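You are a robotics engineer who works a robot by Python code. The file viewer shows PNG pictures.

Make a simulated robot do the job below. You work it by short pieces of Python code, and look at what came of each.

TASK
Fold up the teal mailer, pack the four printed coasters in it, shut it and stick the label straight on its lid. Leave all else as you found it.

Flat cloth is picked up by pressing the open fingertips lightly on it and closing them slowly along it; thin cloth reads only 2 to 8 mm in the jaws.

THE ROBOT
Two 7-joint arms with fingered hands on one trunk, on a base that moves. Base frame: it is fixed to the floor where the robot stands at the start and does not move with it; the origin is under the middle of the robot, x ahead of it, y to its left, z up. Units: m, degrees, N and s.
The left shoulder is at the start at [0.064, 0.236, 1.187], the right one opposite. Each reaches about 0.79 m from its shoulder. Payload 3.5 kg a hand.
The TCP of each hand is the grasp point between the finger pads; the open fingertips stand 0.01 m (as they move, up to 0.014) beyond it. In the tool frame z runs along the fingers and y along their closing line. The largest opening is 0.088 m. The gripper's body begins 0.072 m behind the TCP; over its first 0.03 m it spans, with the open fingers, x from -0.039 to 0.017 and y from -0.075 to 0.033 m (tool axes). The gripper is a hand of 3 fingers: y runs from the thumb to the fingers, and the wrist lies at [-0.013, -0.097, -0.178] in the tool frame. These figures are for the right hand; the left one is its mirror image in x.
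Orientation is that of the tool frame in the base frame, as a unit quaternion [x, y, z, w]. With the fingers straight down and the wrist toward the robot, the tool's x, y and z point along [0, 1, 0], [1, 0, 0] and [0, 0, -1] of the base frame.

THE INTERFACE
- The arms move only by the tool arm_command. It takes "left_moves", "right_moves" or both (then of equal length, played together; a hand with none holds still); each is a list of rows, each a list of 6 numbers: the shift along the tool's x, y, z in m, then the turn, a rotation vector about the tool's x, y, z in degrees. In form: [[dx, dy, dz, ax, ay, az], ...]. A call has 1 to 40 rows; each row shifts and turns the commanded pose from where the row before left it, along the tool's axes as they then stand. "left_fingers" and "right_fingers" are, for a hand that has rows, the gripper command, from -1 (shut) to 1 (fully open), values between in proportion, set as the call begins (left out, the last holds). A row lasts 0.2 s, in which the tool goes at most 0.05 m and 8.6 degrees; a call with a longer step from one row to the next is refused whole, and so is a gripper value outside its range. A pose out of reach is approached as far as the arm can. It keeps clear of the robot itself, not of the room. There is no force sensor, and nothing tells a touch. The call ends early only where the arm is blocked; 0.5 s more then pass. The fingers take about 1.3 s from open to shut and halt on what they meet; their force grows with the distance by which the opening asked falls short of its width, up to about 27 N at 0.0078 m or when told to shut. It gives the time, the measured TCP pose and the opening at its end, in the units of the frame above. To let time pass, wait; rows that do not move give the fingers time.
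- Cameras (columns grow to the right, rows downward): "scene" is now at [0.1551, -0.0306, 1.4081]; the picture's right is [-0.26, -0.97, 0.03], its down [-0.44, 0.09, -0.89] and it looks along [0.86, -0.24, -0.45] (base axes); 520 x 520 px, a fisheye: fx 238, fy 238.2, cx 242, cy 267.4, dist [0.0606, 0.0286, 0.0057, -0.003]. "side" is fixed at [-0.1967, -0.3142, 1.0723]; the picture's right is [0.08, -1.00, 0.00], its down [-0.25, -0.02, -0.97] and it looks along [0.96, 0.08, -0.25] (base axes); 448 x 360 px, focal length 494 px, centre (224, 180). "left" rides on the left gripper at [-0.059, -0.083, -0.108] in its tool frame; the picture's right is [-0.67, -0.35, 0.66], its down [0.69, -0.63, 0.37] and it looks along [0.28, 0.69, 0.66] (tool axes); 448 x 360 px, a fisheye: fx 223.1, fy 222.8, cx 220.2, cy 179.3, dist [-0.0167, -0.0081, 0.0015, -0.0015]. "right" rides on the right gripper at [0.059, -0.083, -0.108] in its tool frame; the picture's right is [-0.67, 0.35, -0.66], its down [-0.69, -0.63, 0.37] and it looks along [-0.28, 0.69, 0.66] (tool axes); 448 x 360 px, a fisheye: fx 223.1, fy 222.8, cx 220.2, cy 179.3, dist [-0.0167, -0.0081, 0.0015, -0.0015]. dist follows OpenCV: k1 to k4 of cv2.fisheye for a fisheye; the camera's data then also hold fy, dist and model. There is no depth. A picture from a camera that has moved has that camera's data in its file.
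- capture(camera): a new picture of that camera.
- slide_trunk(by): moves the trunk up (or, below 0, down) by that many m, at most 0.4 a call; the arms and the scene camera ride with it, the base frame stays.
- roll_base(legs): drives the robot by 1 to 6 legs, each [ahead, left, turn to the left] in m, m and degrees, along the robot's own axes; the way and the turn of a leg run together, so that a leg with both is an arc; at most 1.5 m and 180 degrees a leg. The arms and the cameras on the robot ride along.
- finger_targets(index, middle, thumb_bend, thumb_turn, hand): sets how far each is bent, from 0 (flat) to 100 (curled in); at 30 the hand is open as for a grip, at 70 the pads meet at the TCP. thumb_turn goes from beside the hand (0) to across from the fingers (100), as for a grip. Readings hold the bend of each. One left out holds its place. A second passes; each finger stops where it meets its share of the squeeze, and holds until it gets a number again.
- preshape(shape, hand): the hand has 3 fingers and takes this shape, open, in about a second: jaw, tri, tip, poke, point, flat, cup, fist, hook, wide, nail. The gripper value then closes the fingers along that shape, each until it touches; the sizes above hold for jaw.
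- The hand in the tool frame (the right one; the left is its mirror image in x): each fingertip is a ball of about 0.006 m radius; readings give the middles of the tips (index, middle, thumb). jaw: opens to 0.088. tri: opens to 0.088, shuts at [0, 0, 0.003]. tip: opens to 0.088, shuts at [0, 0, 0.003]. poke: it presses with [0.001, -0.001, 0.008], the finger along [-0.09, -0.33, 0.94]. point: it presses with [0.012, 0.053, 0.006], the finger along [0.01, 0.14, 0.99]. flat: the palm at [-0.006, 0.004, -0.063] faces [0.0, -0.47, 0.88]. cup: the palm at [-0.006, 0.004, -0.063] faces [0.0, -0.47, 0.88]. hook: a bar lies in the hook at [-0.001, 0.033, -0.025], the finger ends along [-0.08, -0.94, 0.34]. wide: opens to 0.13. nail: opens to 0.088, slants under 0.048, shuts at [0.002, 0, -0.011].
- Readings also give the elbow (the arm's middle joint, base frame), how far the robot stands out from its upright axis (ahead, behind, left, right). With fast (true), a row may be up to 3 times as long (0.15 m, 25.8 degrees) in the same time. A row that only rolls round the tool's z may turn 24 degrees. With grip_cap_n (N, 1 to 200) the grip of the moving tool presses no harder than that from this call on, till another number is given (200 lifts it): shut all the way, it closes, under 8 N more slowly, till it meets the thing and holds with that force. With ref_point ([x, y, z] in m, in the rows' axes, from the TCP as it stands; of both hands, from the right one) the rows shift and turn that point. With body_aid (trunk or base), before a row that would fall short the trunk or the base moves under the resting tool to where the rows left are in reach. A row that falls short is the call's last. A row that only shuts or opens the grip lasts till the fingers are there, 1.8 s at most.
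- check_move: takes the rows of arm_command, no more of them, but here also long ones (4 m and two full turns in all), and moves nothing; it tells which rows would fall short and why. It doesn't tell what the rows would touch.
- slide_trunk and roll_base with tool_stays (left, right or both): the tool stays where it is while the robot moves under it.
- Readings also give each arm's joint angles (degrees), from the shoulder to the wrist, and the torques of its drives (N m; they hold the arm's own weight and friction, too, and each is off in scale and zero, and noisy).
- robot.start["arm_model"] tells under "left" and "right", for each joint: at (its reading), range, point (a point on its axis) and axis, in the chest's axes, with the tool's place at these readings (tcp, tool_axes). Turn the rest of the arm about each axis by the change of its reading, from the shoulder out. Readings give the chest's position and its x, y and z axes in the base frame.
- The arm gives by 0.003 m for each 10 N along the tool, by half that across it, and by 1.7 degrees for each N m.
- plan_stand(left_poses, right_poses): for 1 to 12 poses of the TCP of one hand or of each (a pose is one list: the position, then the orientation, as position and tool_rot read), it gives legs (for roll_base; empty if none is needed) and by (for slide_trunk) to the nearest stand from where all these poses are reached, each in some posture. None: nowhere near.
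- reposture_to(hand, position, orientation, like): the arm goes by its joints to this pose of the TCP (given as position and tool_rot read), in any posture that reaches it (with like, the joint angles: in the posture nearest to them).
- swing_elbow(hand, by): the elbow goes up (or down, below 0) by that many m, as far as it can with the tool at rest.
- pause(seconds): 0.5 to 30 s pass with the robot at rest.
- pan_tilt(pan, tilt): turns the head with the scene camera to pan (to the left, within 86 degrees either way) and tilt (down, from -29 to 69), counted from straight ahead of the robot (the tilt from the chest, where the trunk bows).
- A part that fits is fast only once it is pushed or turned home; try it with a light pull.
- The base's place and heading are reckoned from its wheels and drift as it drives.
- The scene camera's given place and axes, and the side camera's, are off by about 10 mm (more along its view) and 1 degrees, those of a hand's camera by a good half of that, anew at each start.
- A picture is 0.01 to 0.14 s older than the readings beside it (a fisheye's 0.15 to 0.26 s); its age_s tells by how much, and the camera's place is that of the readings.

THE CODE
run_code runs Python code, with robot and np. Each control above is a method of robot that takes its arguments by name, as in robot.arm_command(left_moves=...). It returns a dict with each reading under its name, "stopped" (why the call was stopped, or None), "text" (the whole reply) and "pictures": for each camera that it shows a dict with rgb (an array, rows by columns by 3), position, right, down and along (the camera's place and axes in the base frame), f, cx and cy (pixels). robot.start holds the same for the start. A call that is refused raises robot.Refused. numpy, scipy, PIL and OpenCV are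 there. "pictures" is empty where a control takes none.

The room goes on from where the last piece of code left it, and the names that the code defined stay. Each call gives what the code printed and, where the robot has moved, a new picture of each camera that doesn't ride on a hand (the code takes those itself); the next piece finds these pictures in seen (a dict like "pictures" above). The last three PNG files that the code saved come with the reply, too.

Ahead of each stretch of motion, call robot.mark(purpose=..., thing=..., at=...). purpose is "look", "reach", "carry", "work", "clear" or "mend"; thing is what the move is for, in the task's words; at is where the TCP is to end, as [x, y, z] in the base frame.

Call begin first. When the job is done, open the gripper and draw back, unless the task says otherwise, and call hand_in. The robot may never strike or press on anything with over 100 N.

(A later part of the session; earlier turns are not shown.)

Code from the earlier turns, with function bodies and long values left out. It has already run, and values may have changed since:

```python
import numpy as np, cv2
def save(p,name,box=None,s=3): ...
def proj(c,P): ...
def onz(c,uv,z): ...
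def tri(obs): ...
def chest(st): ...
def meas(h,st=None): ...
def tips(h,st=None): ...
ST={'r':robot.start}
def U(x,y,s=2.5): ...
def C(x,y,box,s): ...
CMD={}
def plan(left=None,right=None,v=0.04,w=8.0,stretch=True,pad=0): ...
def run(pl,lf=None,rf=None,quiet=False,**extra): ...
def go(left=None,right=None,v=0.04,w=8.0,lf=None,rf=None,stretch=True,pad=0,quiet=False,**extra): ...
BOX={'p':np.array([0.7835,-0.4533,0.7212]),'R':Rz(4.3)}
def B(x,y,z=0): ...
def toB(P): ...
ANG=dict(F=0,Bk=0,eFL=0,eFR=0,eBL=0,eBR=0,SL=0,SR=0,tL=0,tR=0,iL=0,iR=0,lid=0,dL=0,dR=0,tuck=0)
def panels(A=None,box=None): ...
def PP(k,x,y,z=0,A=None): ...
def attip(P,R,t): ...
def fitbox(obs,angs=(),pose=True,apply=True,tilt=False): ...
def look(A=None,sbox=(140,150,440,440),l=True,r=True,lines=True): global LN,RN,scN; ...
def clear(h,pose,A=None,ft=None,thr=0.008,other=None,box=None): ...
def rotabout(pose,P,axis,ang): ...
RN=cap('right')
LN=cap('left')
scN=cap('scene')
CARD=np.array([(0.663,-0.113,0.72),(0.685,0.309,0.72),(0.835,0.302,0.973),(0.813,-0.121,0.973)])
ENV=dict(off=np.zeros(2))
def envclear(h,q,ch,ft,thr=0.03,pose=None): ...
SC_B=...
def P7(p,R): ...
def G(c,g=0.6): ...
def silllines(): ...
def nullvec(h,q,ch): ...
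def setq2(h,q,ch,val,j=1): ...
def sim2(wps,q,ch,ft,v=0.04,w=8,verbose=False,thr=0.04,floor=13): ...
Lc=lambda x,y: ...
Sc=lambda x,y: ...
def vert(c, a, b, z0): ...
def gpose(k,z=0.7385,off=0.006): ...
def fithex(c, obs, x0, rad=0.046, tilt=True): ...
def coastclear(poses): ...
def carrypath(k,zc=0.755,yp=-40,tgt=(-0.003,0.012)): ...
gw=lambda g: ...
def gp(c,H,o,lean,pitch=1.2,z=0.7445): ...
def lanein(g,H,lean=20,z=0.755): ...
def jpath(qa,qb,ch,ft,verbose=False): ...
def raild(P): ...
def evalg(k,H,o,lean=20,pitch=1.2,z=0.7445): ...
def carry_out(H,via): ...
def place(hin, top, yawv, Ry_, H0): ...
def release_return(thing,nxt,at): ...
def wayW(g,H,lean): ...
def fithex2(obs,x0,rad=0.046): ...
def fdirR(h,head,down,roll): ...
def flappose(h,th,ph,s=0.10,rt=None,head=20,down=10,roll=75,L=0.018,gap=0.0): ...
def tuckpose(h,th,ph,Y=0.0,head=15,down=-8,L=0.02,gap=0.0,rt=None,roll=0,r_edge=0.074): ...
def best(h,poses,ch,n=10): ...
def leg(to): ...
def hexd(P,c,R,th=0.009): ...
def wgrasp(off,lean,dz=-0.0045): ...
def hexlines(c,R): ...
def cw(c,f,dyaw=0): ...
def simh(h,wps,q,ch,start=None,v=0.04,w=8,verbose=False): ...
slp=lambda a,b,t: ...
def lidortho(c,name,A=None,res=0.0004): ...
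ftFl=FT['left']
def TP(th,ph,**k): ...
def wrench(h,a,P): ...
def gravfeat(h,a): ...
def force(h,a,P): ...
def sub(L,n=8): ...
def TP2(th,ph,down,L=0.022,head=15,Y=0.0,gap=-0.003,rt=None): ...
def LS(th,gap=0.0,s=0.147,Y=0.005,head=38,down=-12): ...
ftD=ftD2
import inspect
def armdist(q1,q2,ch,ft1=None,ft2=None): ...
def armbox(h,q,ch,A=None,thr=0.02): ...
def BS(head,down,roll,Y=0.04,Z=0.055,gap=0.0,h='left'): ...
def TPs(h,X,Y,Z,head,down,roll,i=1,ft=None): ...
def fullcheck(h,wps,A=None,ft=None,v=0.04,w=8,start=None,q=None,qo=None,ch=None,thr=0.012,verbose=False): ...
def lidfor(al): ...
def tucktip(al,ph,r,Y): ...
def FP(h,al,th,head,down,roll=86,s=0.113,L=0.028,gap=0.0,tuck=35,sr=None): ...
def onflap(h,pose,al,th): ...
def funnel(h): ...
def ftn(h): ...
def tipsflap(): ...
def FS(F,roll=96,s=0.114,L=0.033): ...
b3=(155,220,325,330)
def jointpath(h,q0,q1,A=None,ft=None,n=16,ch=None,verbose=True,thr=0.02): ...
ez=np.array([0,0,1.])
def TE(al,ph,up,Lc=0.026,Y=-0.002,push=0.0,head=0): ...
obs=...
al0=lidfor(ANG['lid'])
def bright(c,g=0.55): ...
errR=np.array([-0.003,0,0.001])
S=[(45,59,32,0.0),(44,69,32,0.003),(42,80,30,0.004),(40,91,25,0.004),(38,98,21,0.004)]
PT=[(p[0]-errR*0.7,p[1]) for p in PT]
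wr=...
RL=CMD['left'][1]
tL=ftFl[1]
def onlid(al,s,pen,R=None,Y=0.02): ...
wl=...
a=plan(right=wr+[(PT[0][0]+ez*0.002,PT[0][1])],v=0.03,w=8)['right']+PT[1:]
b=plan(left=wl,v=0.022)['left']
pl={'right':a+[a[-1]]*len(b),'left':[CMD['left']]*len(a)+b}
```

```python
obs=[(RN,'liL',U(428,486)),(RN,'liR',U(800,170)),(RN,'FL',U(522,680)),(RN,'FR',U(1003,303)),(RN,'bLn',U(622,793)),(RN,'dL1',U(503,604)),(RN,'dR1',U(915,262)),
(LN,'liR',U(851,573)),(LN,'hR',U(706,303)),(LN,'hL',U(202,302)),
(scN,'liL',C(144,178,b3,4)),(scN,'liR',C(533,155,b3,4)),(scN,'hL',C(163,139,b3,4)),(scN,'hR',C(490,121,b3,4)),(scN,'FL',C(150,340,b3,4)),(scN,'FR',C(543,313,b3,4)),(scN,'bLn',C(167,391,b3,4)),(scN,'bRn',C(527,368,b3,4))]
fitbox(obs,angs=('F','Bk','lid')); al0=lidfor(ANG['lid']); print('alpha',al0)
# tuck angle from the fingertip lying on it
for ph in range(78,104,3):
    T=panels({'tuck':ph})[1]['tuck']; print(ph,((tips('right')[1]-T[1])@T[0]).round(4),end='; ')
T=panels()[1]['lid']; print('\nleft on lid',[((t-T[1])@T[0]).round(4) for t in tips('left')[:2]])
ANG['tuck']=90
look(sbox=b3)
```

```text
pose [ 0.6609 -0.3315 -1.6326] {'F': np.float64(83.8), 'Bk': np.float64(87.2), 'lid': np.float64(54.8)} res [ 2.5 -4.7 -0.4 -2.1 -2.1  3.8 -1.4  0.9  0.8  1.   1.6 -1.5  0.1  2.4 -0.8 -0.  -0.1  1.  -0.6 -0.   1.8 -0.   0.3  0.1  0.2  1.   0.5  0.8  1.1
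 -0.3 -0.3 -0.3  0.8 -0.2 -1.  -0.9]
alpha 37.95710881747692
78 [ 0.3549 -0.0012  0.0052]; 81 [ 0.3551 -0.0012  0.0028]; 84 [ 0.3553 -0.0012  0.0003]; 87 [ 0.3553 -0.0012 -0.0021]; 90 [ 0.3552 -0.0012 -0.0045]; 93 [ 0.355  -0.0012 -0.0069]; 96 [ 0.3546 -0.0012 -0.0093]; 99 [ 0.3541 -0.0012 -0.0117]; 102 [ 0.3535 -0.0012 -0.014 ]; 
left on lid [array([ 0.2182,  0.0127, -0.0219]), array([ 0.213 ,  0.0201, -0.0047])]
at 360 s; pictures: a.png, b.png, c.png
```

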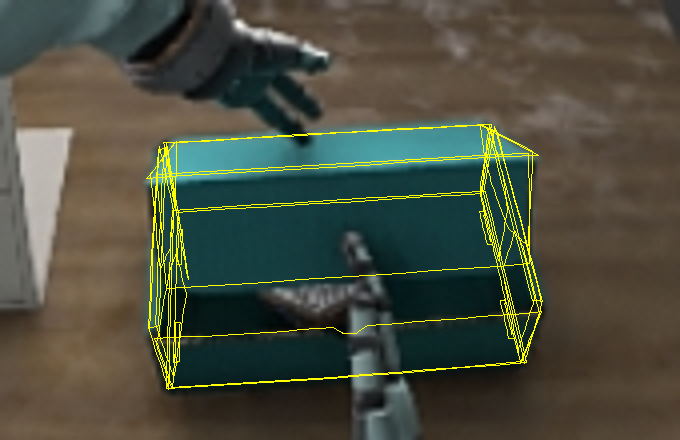

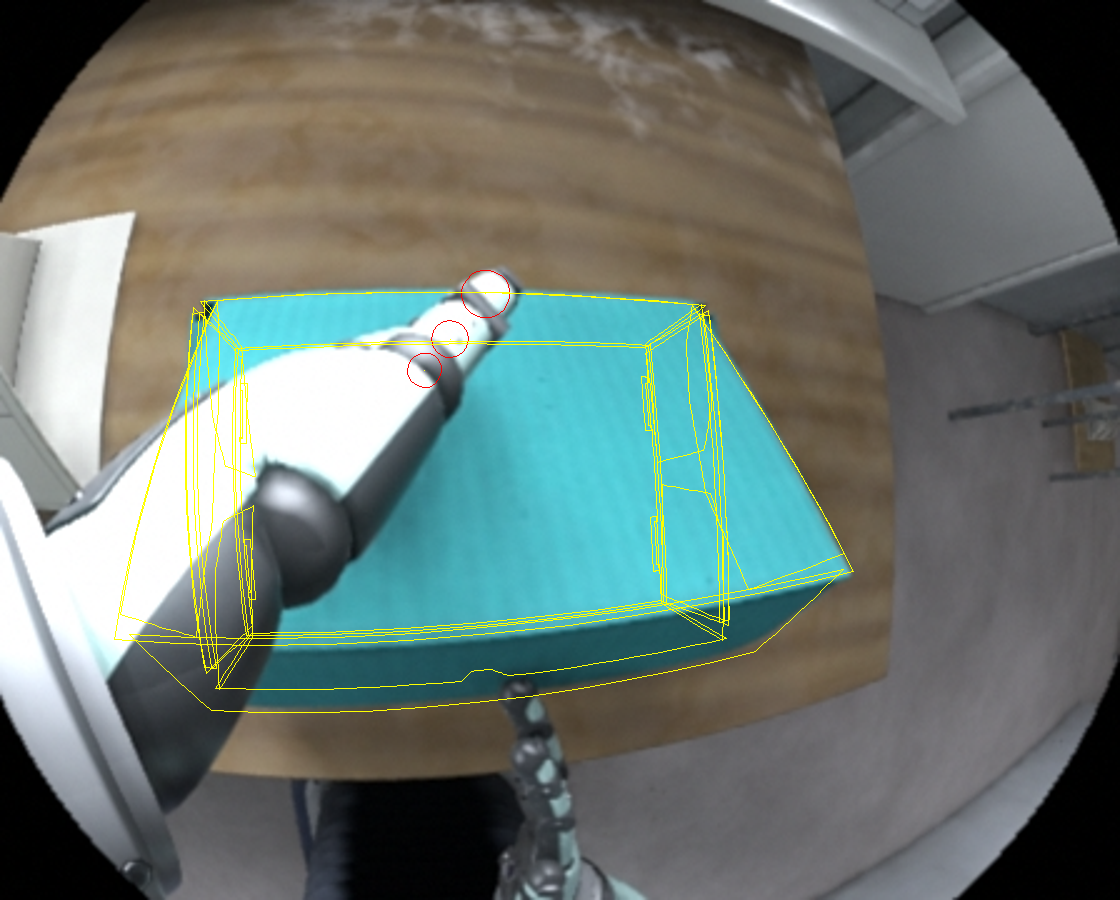

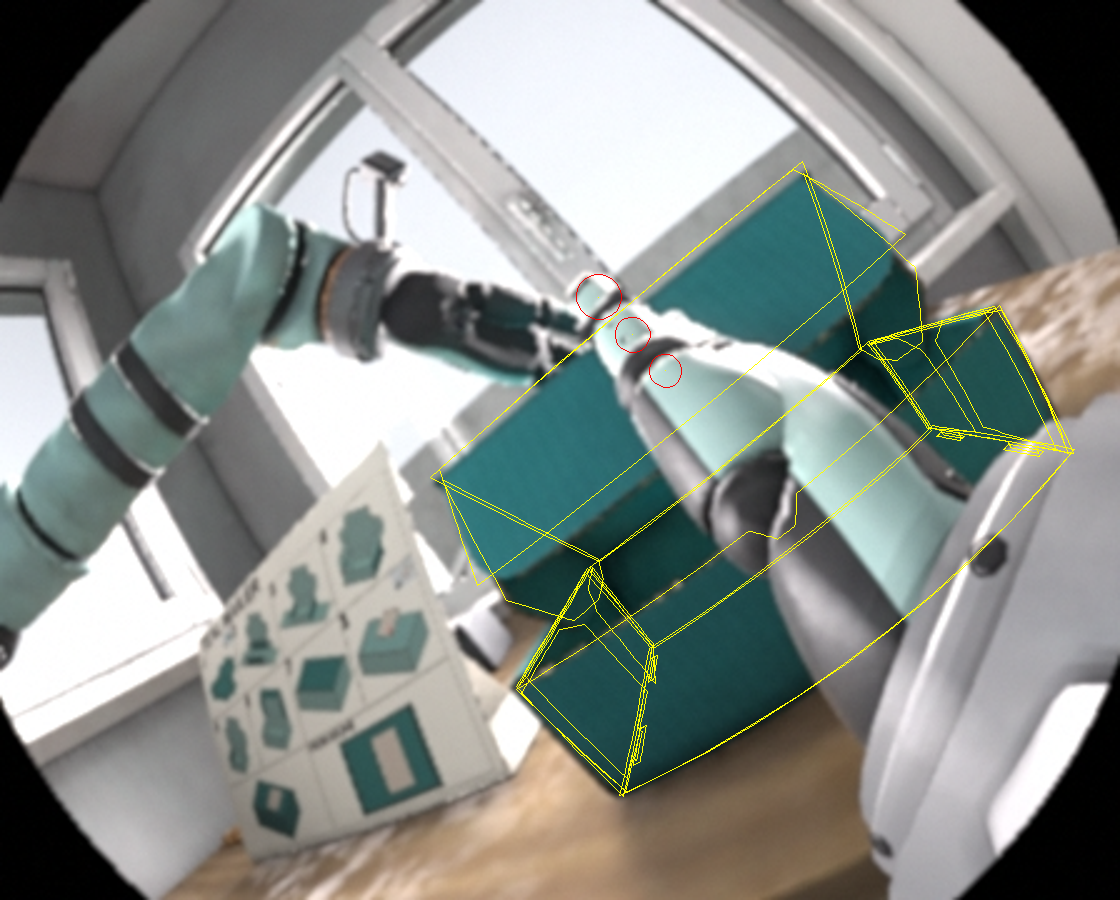

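```python
ex=BOX['R'][:,0]; ey=BOX['R'][:,1]; H=PP('Bk',0.1528,0,0)
ANG['lid']=lidfor(37); ANG['tuck']=94
T=panels()[1]['tuck']; tp=tips('right')[1]; loc=(tp-T[1])@T[0]; print(loc.round(4))
tR=ftn('right')[1]; errR=tp-(CMD['right'][0]+CMD['right'][1]@tR)
cL=CMD['left'][0]+CMD['left'][1]@ftFl[1]
pl={'left':[],'right':[]}
for al,ph,u,pen,dr in [(35,96,19,2,0),(32,99,16,3,-0.001),(29.5,102,13,3.5,-0.002),(27.5,104,11,3.5,-0.003)]:
    c=PP('tuck',loc[0]+dr,loc[1],loc[2],{'lid':lidfor(al),'tuck':ph}); pl['right'].append(attip(c-errR,fdirR('right',0,-u,90),tR))
    c2=rotabout((cL,np.eye(3)),H,ey,al-37-pen)[0]; pl['left'].append(attip(c2,CMD['left'][1],ftFl[1]))
    print(al,ph,toB(c).round(3),toB(PP('tuck',0.375,0,0,{'lid':lidfor(al),'tuck':ph})).round(3),toB(c2).round(3))
robot.mark(purpose='work',thing='teal mailer (tuck flap inside the front wall)',at=pl['right'][-1][0].round(3).tolist())
run(pl)
ANG.update(lid=lidfor(27.5),tuck=103)
print(ST['r']['left_fingertips'],ST['r']['right_fingertips'])
look(sbox=b3)
```

```text
[ 0.3521 -0.0012 -0.0083]
35 96 [-0.072 -0.001  0.127] [-0.076 -0.     0.103] [0.034 0.021 0.106]
32 99 [-0.072 -0.001  0.119] [-0.074  0.     0.093] [0.031 0.021 0.102]
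29.5 102 [-0.072 -0.001  0.112] [-0.071 -0.     0.085] [0.03  0.021 0.1  ]
27.5 104 [-0.072 -0.001  0.107] [-0.07  0.    0.08] [0.029 0.021 0.098]
left t=360.9 p [ 0.6304 -0.3405  0.883 ] err mm [ 1.9 -1.8  2.8] rot [ 0.2 -0.8  0. ] gap 0.0 bend [0.0, 0.0, 32.0, 0.0] q [76, 37, -52, 85, 101, -77, 123]
right t=360.9 p [ 0.5199 -0.2707  0.8244] err mm [-2.9 -1.4  1.2] rot [-0.  -0.3 -0.4] gap 0.0807 bend [0.0, 0.0, 70.0, 0.0] q [3, 1, -29, 105, -2, 4, 81]
[[-0.0098, 0.082, -0.0224], [0.0075, 0.0899, -0.0169], [-0.0346, 0.0487, -0.0402]] [[0.0102, 0.0816, -0.0208], [-0.0111, 0.0887, -0.0167], [0.0331, 0.0483, -0.0392]]
at 361 s; pictures: scene, side, a.png, b.png, c.png
```

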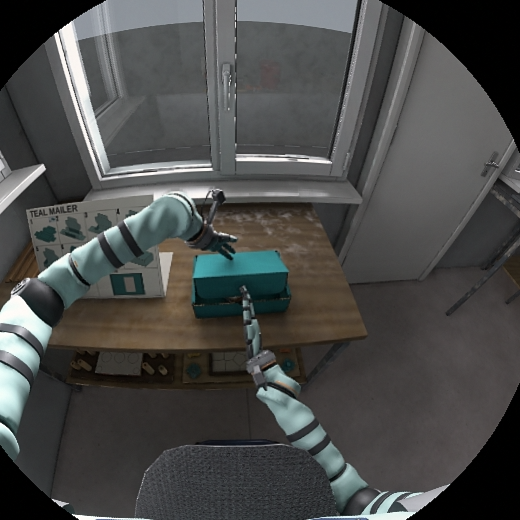

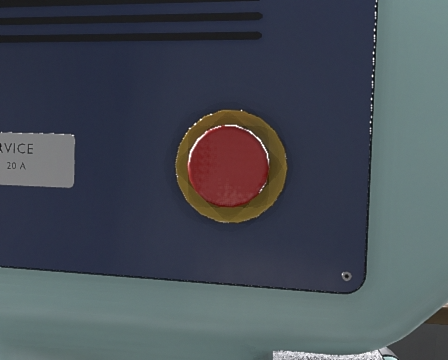

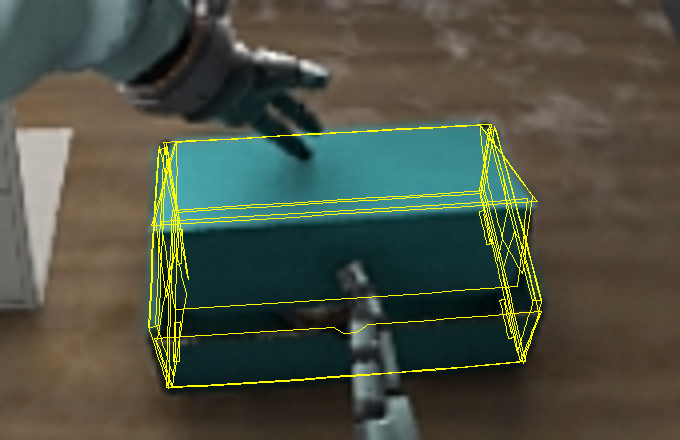

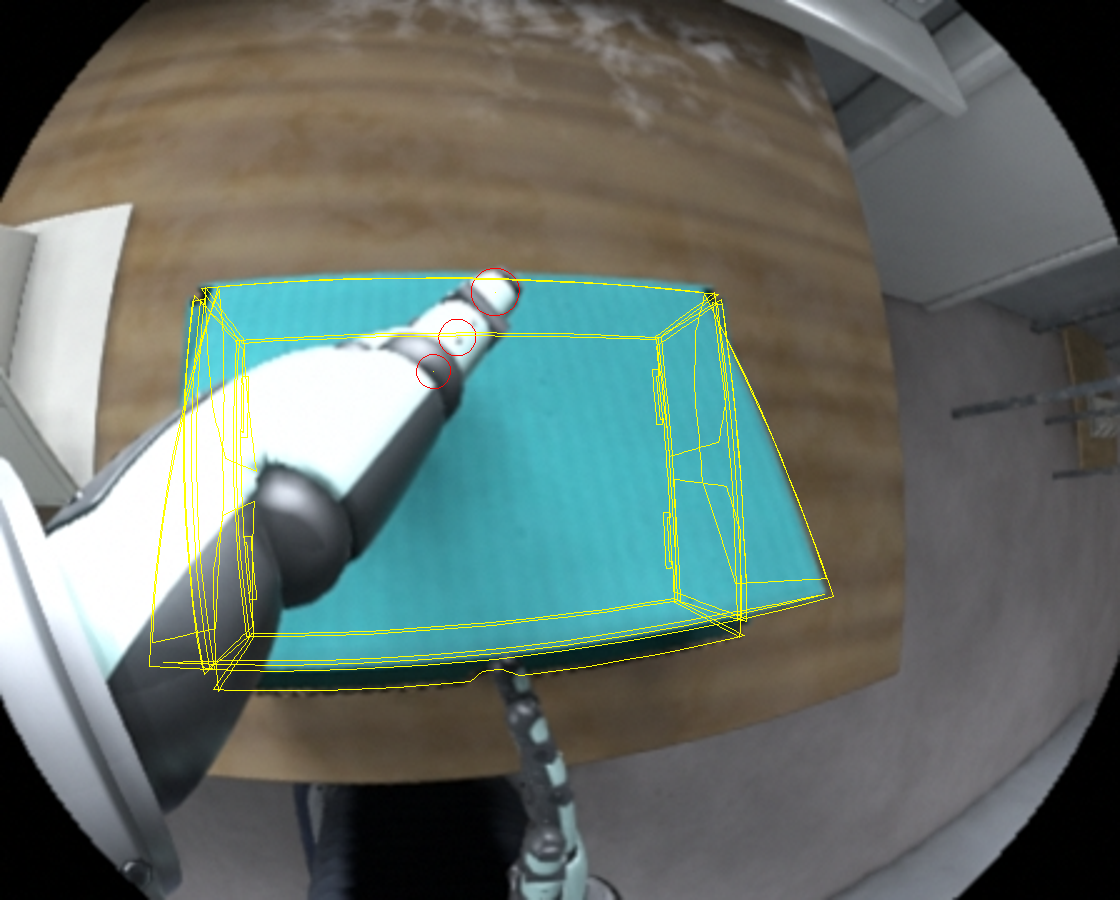

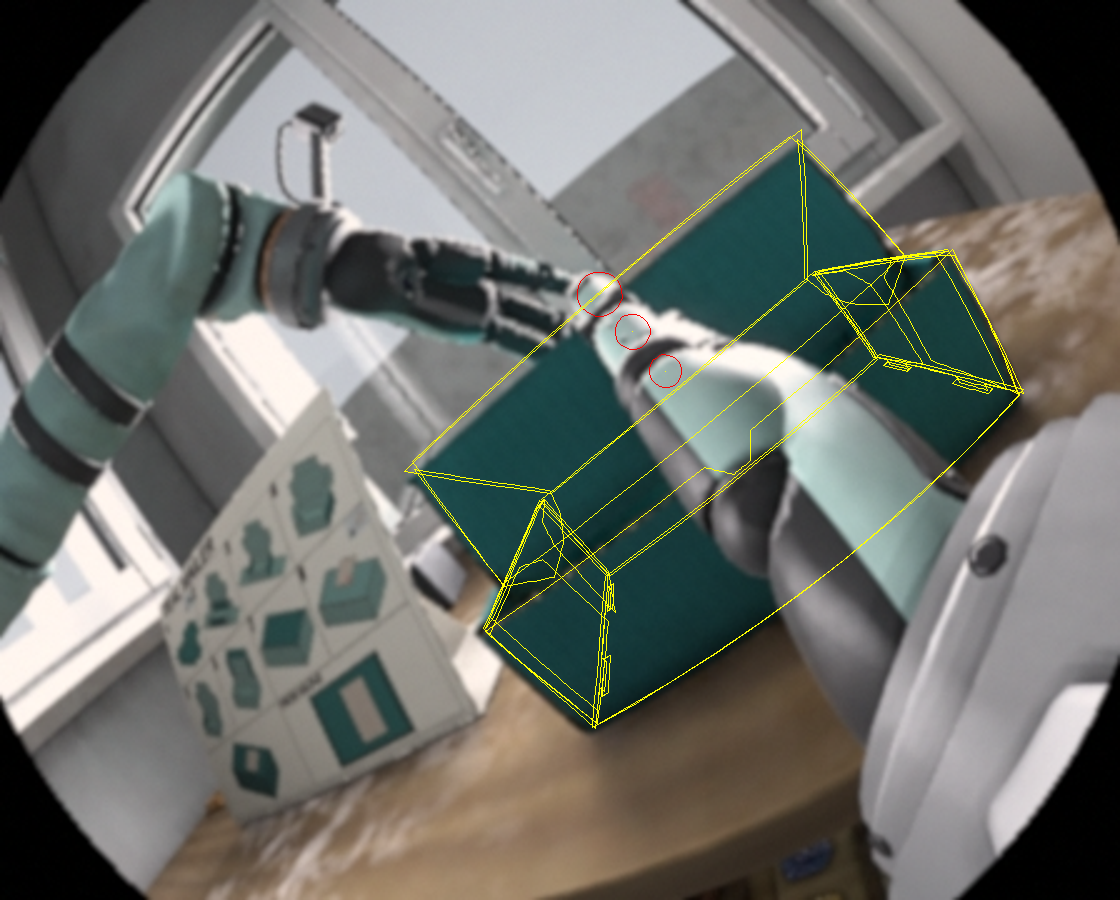

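```python
pl={'left':[],'right':[]}
cR=CMD['right'][0]+CMD['right'][1]@tR; Rr=fdirR('right',0,-8,90)
rs=[(-0.0015,-0.008),(-0.003,-0.015),(-0.0045,-0.019),(-0.012,-0.018),(-0.03,-0.012),(-0.04,-0.004),(-0.042,0.0),(-0.042,0.0)]
als=[23,19.5,16.5,14,10,6,2,-1]; pens=[3.5,3.5,4,4,4,4,4,4]
for (dx,dz),al,pen in zip(rs,als,pens):
    pl['right'].append(attip(cR+ex*dx+ez*dz,Rr,tR))
    c2=rotabout((cL,np.eye(3)),H,ey,al-37-pen)[0]; pl['left'].append(attip(c2,CMD['left'][1],ftFl[1]))
    print(al,toB(cR+errR+ex*dx+ez*dz).round(3),toB(c2).round(3))
robot.mark(purpose='work',thing='teal mailer (press the lid shut)',at=pl['left'][-1][0].round(3).tolist())
run(pl)
ANG.update(lid=lidfor(0),tuck=88)
print(ST['r']['left_fingertips'],ST['r']['right_fingertips'],ST['r']['left_joint torques'])
look(sbox=b3,lines=False)
```

```text
23 [-0.073 -0.001  0.099] [0.027 0.021 0.094]
19.5 [-0.075 -0.001  0.092] [0.026 0.021 0.09 ]
16.5 [-0.076 -0.001  0.088] [0.025 0.021 0.087]
14 [-0.084 -0.001  0.089] [0.024 0.021 0.084]
10 [-0.102 -0.001  0.095] [0.023 0.021 0.08 ]
6 [-0.112 -0.001  0.103] [0.023 0.021 0.076]
2 [-0.114 -0.001  0.107] [0.023 0.021 0.072]
-1 [-0.114 -0.001  0.107] [0.023 0.021 0.069]
left t=363.8 p [ 0.6228 -0.3387  0.8568] err mm [ 0.2 -0.2  5.5] rot [ 0.8 -1.6  0.3] gap 0.0 bend [0.0, 2.0, 32.0, 0.0] q [73, 37, -53, 86, 97, -74, 123]
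right t=363.8 p [ 0.4815 -0.2682  0.8272] err mm [ 0.8 -0.1  0.2] rot [ 0.1 -0.3  0.1] gap 0.0807 bend [0.0, 0.0, 70.0, 0.0] q [-4, 2, -32, 113, 0, 0, 81]
[[-0.0098, 0.082, -0.0224], [0.0075, 0.0874, -0.0162], [-0.0346, 0.0487, -0.0402]] [[0.0102, 0.0816, -0.0208], [-0.0088, 0.09, -0.017], [0.0331, 0.0483, -0.0392]] [6.25, 3.27, -0.82, -1.31, -0.05, -0.61, 0.22]
at 364 s; pictures: scene, side, a.png, b.png, c.png
```

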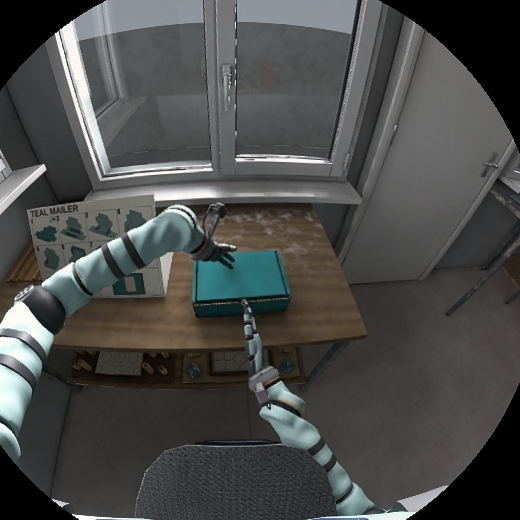

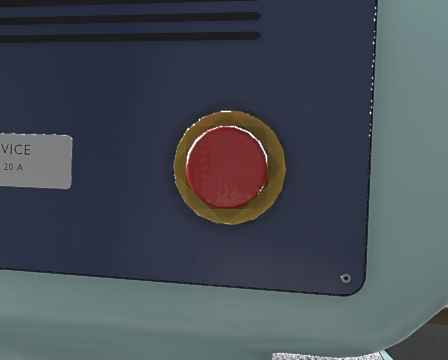

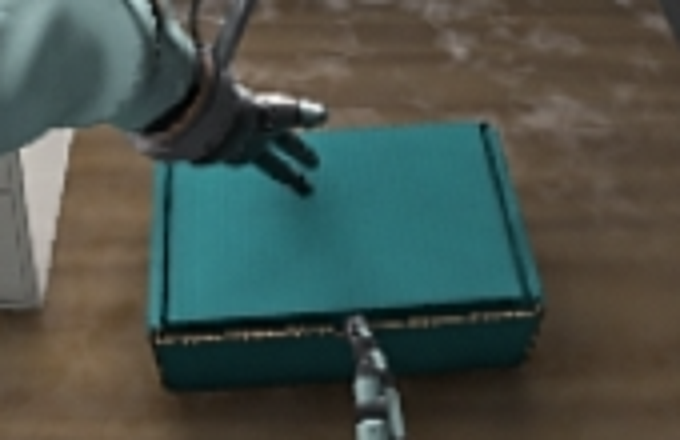

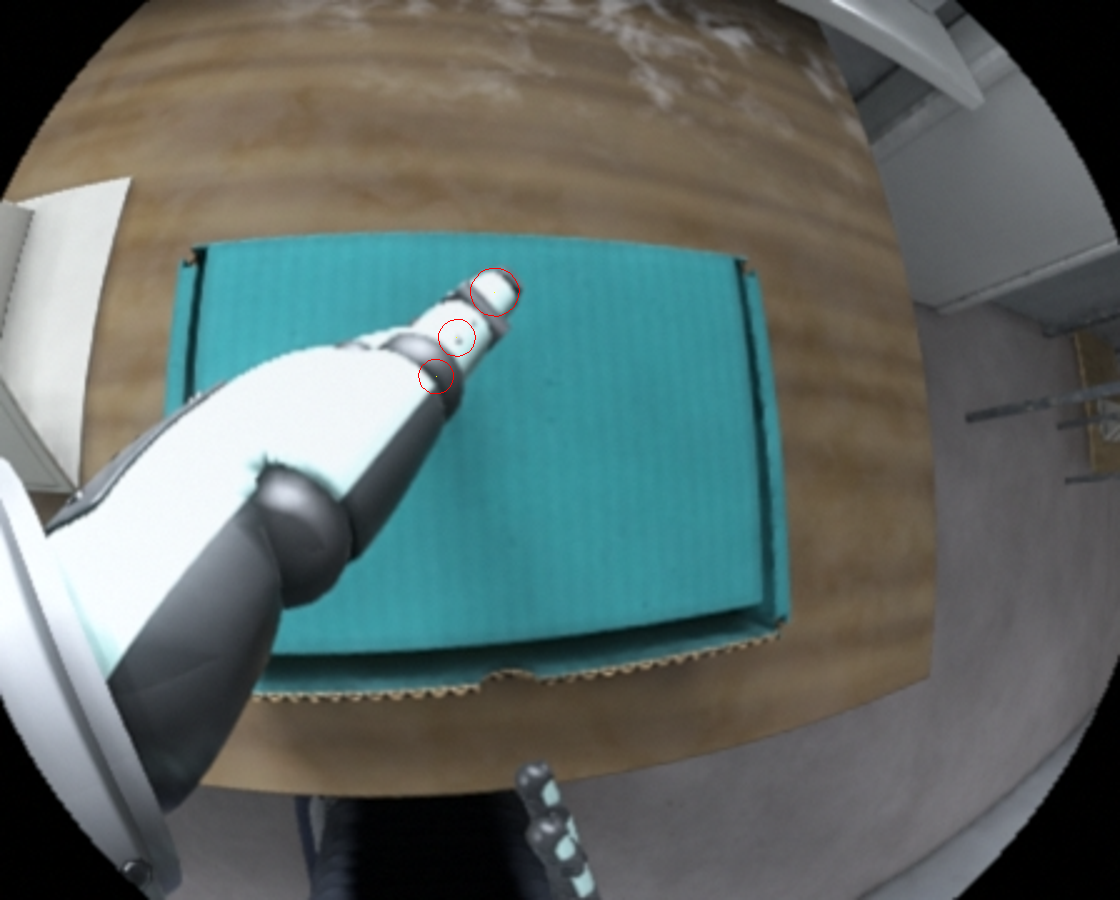

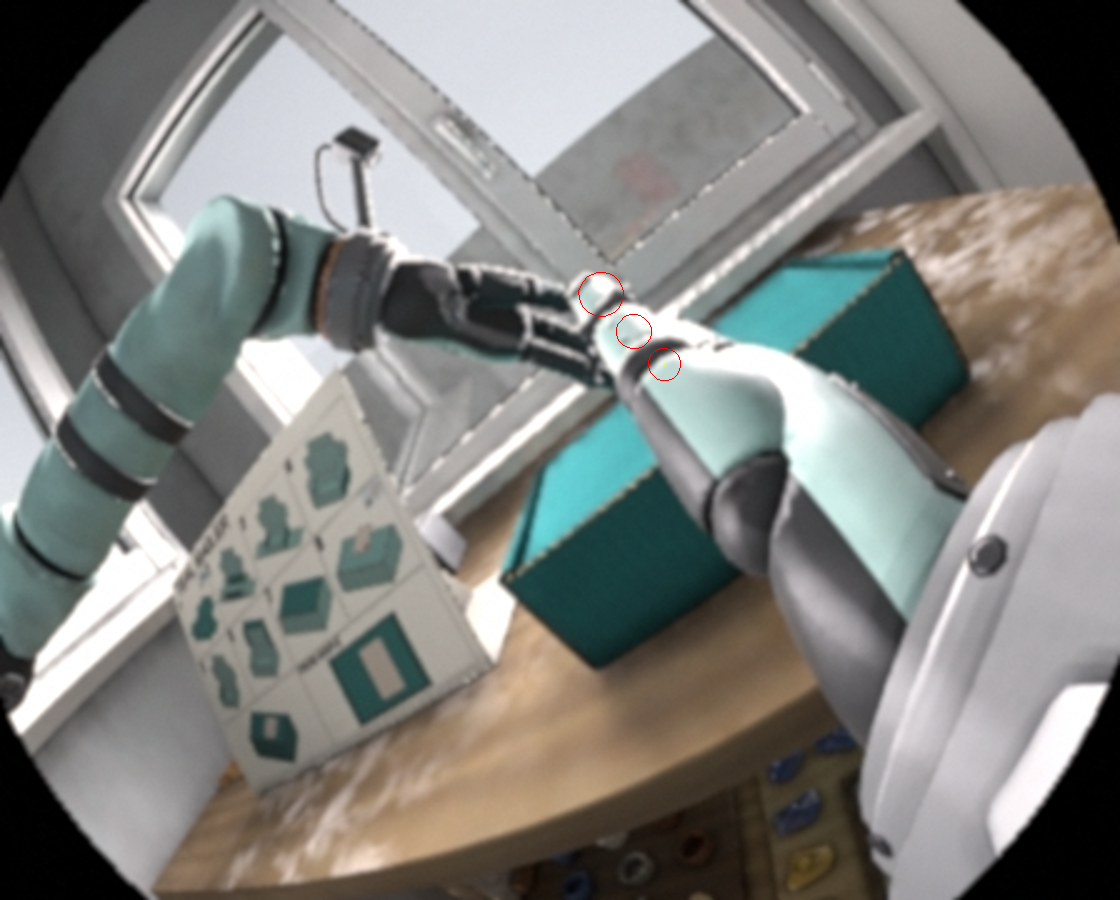

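```python
obs=[(LN,'FR',U(780,636)),(LN,'liR',U(763,601)),(LN,'hR',U(747,259)),(LN,'hL',U(191,248)),(LN,'notch',U(510,673)),
(RN,'FL',U(503,581)),(RN,'FR',U(902,250)),(RN,'bLn',U(596,668)),(RN,'bRn',U(970,378)),
(scN,'liL',C(168,323,b3,4)),(scN,'liR',C(523,296,b3,4)),(scN,'hR',C(489,122,b3,4)),(scN,'FL',C(153,342,b3,4)),(scN,'FR',C(541,314,b3,4)),(scN,'bLn',C(167,392,b3,4)),(scN,'bRn',C(524,367,b3,4))]
fitbox(obs,angs=('F','Bk','lid')); al0=lidfor(ANG['lid']); print('alpha',al0)
print([toB(t).round(4) for t in tips('left')[:2]],[toB(t).round(4) for t in tips('right')[:2]])
look(sbox=b3)
```

```text
pose [ 0.6599 -0.33   -1.398 ] {'F': np.float64(84.4), 'Bk': np.float64(84.6), 'lid': np.float64(95.3)} res [ 0.6 -0.6 -0.9  1.4 -0.1  0.2 -0.7 -0.5 -2.5  0.7  0.7  0.5  1.5 -0.1  2.2  0.3  0.9 -1.9  0.8 -1.4 -1.2 -0.8 -0.2 -0.1  0.1 -0.9 -0.4 -1.   0.5
 -0.3 -0.7 -0.8]
alpha 0.09143979220998233
[array([0.0348, 0.0137, 0.0942]), array([0.0258, 0.0198, 0.0784])] [array([-0.12  ,  0.0004,  0.124 ]), array([-0.1081, -0.0002,  0.1065])]
at 364 s; pictures: a.png, b.png, c.png
```

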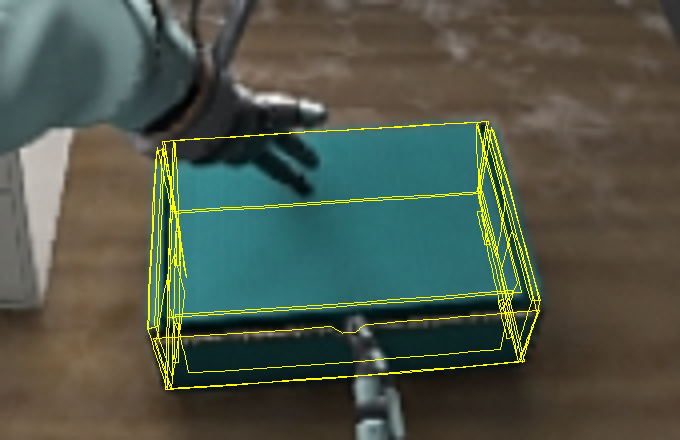

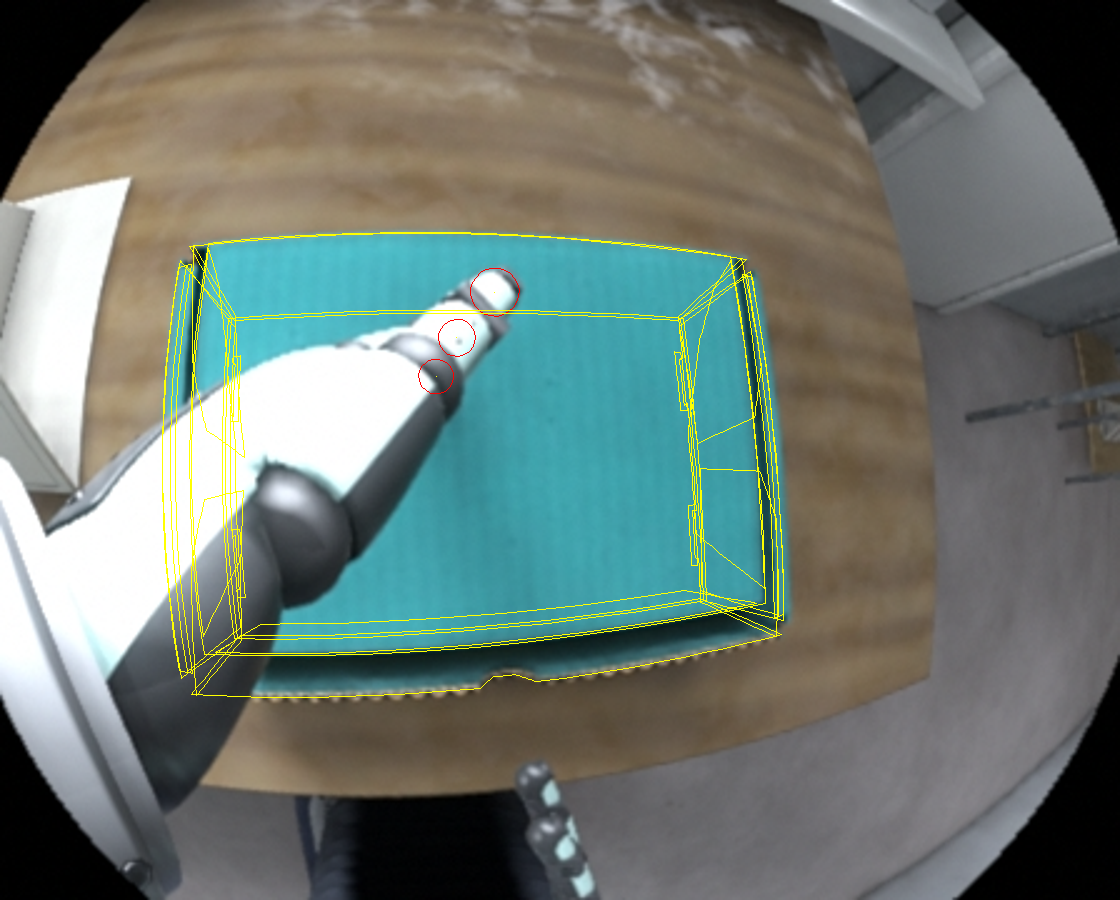

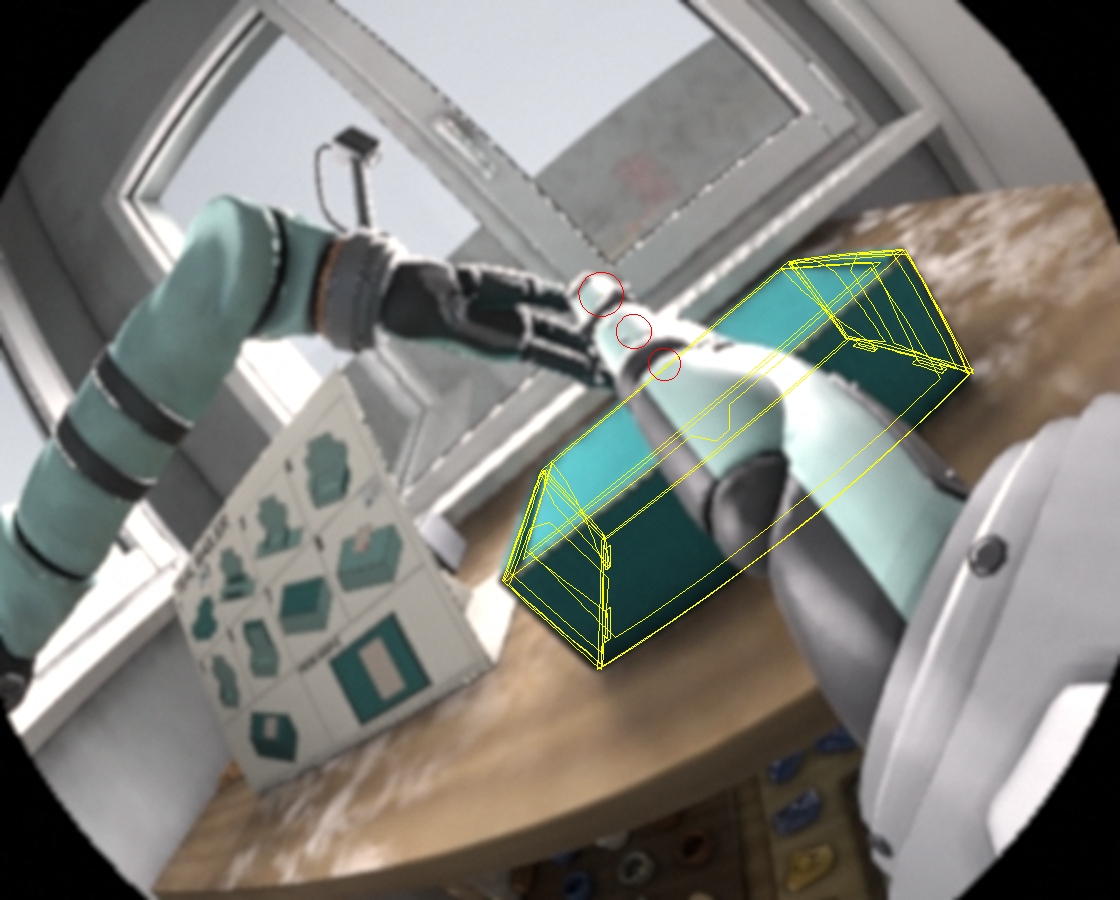

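```python
save(RN,'a.png',box=(150,185,205,240),s=16)
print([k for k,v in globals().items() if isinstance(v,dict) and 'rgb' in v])
uv=proj(SC_B,np.array([1.0,-0.03,0.78])); print(uv,SC_B['position'])
save(SC_B,'b.png',box=(int(uv[0]-40),int(uv[1]-30),int(uv[0]+40),int(uv[1]+30)),s=12)
```

```text
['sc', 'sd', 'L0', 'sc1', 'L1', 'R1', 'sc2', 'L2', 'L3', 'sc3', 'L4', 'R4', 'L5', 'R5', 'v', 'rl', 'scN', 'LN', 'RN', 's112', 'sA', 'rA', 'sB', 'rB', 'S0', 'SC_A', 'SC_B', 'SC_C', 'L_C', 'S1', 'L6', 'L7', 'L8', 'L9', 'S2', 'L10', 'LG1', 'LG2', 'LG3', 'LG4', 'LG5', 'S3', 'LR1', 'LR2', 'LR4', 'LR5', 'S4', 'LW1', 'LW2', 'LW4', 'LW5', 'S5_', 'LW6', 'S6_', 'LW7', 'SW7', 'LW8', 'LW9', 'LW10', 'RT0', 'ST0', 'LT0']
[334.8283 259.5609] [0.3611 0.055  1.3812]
at 364 s; pictures: a.png, b.png
```

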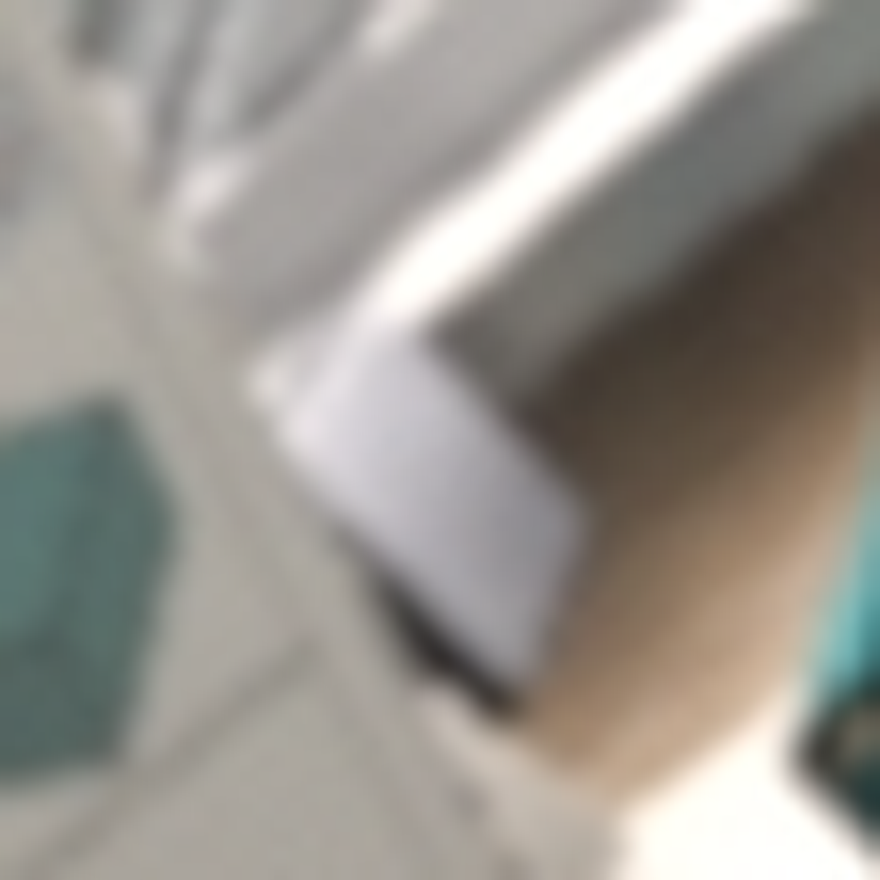

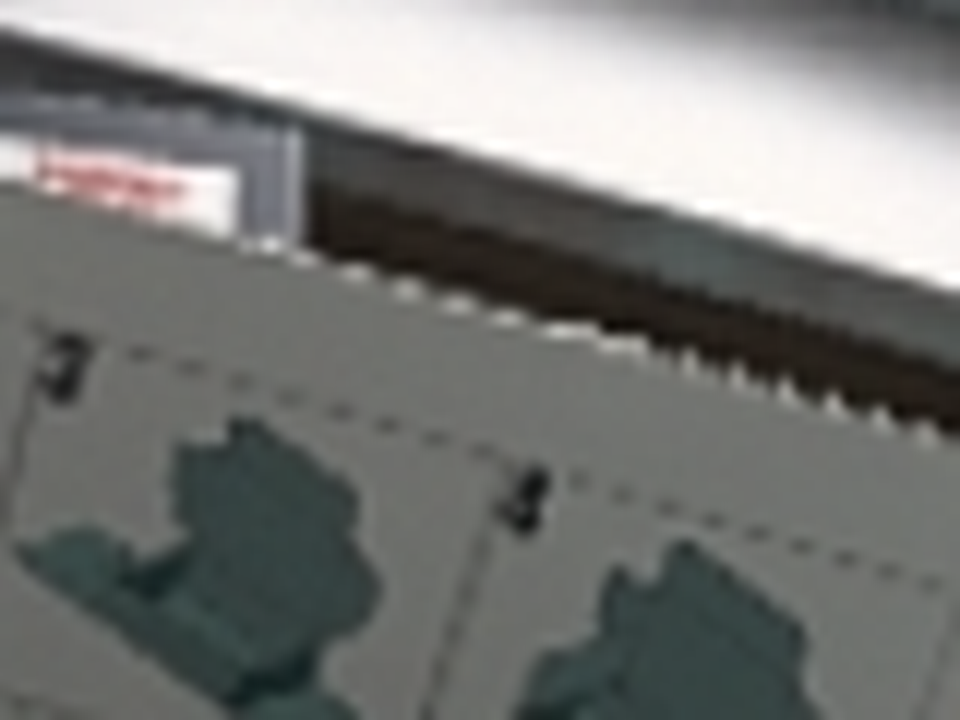

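```python
save(SC_B,'b.png',box=(265,225,335,270),s=14)
P=tri([(SC_B,C(303,130,(294,229,374,289),12)),(RN,C(412,335,(150,185,205,240),16))]) if False else None
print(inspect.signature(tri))
print('bottom back-right',onz(RN,C(590,520,(150,185,205,240),16),0.72),'bottom front-right',onz(RN,C(520,705,(150,185,205,240),16),0.72))
for z in (0.77,0.78,0.79,0.80,0.81): print(z,onz(SC_B,C(303,130,(294,229,374,289),12),z).round(3),onz(RN,C(412,335,(150,185,205,240),16),z).round(3))
print(proj(SC_B,CARD[2]),proj(SC_B,CARD[3]),CARD,ENV)
for n in ('sc','sc1','SC_A','SC_C','sd','S0','L0','L1','R1'):
    c=globals()[n]; print(n,c['position'],proj(c,np.array([1.0,0.08,0.79])).round())
```

```text
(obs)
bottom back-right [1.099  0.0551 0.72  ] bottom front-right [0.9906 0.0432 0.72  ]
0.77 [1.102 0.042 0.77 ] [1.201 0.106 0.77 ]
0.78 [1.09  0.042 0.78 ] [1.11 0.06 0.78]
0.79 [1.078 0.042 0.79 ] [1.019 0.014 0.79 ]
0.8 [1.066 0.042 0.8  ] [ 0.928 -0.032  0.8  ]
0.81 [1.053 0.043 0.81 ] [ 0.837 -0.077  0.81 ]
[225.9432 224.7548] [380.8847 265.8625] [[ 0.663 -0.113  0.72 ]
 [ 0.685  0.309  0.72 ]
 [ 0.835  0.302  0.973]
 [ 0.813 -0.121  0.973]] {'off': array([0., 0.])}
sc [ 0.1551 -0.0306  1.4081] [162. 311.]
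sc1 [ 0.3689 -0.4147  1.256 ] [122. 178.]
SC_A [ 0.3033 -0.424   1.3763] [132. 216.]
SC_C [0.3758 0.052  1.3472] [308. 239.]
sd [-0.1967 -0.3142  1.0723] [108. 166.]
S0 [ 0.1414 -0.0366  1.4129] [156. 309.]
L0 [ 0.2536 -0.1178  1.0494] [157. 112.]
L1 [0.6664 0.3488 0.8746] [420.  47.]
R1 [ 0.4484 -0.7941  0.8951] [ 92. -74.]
at 364 s; pictures: b.png
```

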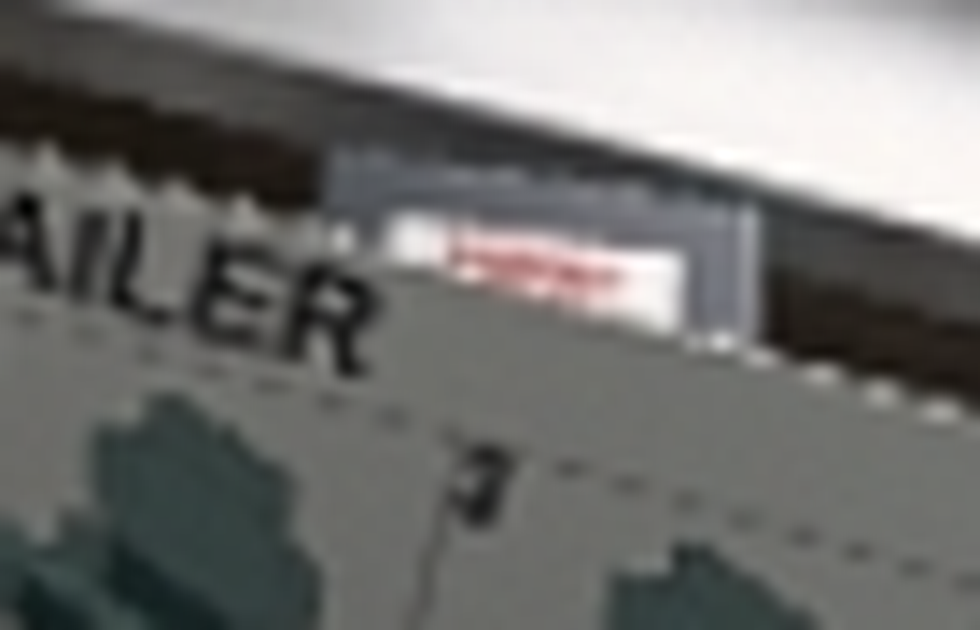

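```python
ch=chest(ST['r']); qL=np.array(ST['r']['left_joint angles'])
def camat(h,pose):
    c0=LN if h=='left' else RN; m=meas(h); M=m[1].T
    c=dict(c0); c['position']=pose[0]+pose[1]@(M@(np.array(c0['position'])-m[0]))
    for k in ('right','down','along'): c[k]=pose[1]@(M@np.array(c0[k]))
    return c
def hidden(cp,P):
    n=np.cross(CARD[1]-CARD[0],CARD[3]-CARD[0]); t=((CARD[0]-cp)@n)/((P-cp)@n)
    if not 0<t<1: return -1
    X=cp+t*(P-cp); return round(min(X[1]+0.121,0.973-X[2]),3)
pts=np.array([[0.92,0.10,0.785],[0.98,0.15,0.785],[0.98,0.045,0.72],[1.08,0.045,0.785],[0.87,0.1,0.72]])
for X,Y,Z,hd,dn,ro in [(0.16,0.06,0.16,0,40,80),(0.19,0.08,0.17,-10,35,80),(0.20,0.08,0.15,-15,35,70),(0.18,0.06,0.16,-15,40,60),(0.20,0.09,0.18,-15,30,60),(0.20,0.08,0.15,-10,35,45),(0.21,0.1,0.17,-20,30,45)]:
    p=TPs('left',X,Y,Z,hd,dn,ro); c=camat('left',p)
    up=(CMD['left'][0]+ez*0.04,CMD['left'][1])
    mg,jm,Q=simh('left',[up,p],qL,ch,CMD['left'])
    print((X,Y,Z,hd,dn,ro),c['position'].round(2),[hidden(c['position'],P) for P in pts],proj(c,pts).round().astype(int).tolist(),len(Q),mg,Q[-1].round().astype(int),envclear('left',Q[-1],ch,ftFl,0.05))
```

```text
(0.16, 0.06, 0.16, 0, 40, 80) [ 0.72 -0.28  1.05] [np.float64(-0.013), np.float64(-0.018), np.float64(-0.063), np.float64(-0.075), np.float64(-0.008)] [[26, 52], [35, 32], [64, 65], [95, 20], [15, 90]] 6 24 [ 79  33 -51  75  63 -63 148] {}
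(0.19, 0.08, 0.17, -10, 35, 80) [ 0.74 -0.28  1.05] [np.float64(-0.027), np.float64(-0.033), np.float64(-0.074), np.float64(-0.085), np.float64(-0.022)] [[44, 58], [56, 38], [80, 78], [116, 38], [28, 94]] 7 14 [ 80  30 -52  69  51 -63 158] {}
(0.2, 0.08, 0.15, -15, 35, 70) [ 0.75 -0.3   1.03] [np.float64(-0.066), np.float64(-0.073), np.float64(-0.108), np.float64(-0.117), np.float64(-0.061)] [[43, 73], [55, 54], [83, 91], [115, 47], [32, 111]] 7 20 [ 84  26 -57  60  53 -63 152] {}
(0.18, 0.06, 0.16, -15, 40, 60) [ 0.75 -0.33  1.04] [np.float64(-0.07), np.float64(-0.078), np.float64(-0.117), np.float64(-0.129), np.float64(-0.064)] [[43, 90], [50, 70], [83, 97], [105, 51], [39, 126]] 6 28 [ 89  25 -59  58  68 -71 144] {}
(0.2, 0.09, 0.18, -15, 30, 60) [ 0.74 -0.31  1.04] [np.float64(-0.049), np.float64(-0.056), np.float64(-0.096), np.float64(-0.107), np.float64(-0.044)] [[45, 120], [52, 100], [85, 132], [108, 86], [40, 157]] 7 26 [ 86  29 -58  65  55 -68 146] {}
(0.2, 0.08, 0.15, -10, 35, 45) [ 0.75 -0.32  1.02] [np.float64(-0.076), np.float64(-0.084), np.float64(-0.119), np.float64(-0.129), np.float64(-0.071)] [[32, 154], [34, 133], [75, 151], [83, 99], [40, 191]] 6 48 [ 88  27 -60  56  70 -69 120] {}
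(0.21, 0.1, 0.17, -20, 30, 45) [ 0.76 -0.32  1.02] [np.float64(-0.086), np.float64(-0.094), np.float64(-0.127), np.float64(-0.137), np.float64(-0.081)] [[58, 150], [62, 129], [101, 154], [115, 104], [60, 186]] 7 38 [ 90  25 -63  54  62 -72 134] {}
at 364 s; pictures: none, as the robot has not moved
```

```python
p=TPs('left',0.205,0.09,0.175,-17,32,52); up=(CMD['left'][0]+ez*0.035,CMD['left'][1],0.02)
Q=fullcheck('left',[up,p])
robot.mark(purpose='look',thing='label (its dispenser stands behind the card)',at=p[0].round(3).tolist())
go(left=[up,p],v=0.04,w=8)
look(sbox=b3,lines=False); LD1=LN; save(LN,'b.png',box=(0,60,170,230),s=7)
```

```text
left rows 8 margin 34 jump 8 qend [ 89  26 -60  57  62 -70 138] arms (102, 'palm', 'f', 0) {'lid:f': (7, 0)}
left t=366.0 p [ 0.8097 -0.313   0.9127] err mm [ 1.  -0.2  1.2] rot [ 0.1  0.2 -0.1] gap 0.0 bend [0.0, 0.0, 32.0, 0.0] q [89, 27, -60, 60, 62, -72, 139]
at 366 s; pictures: scene, side, a.png, c.png, b.png
```

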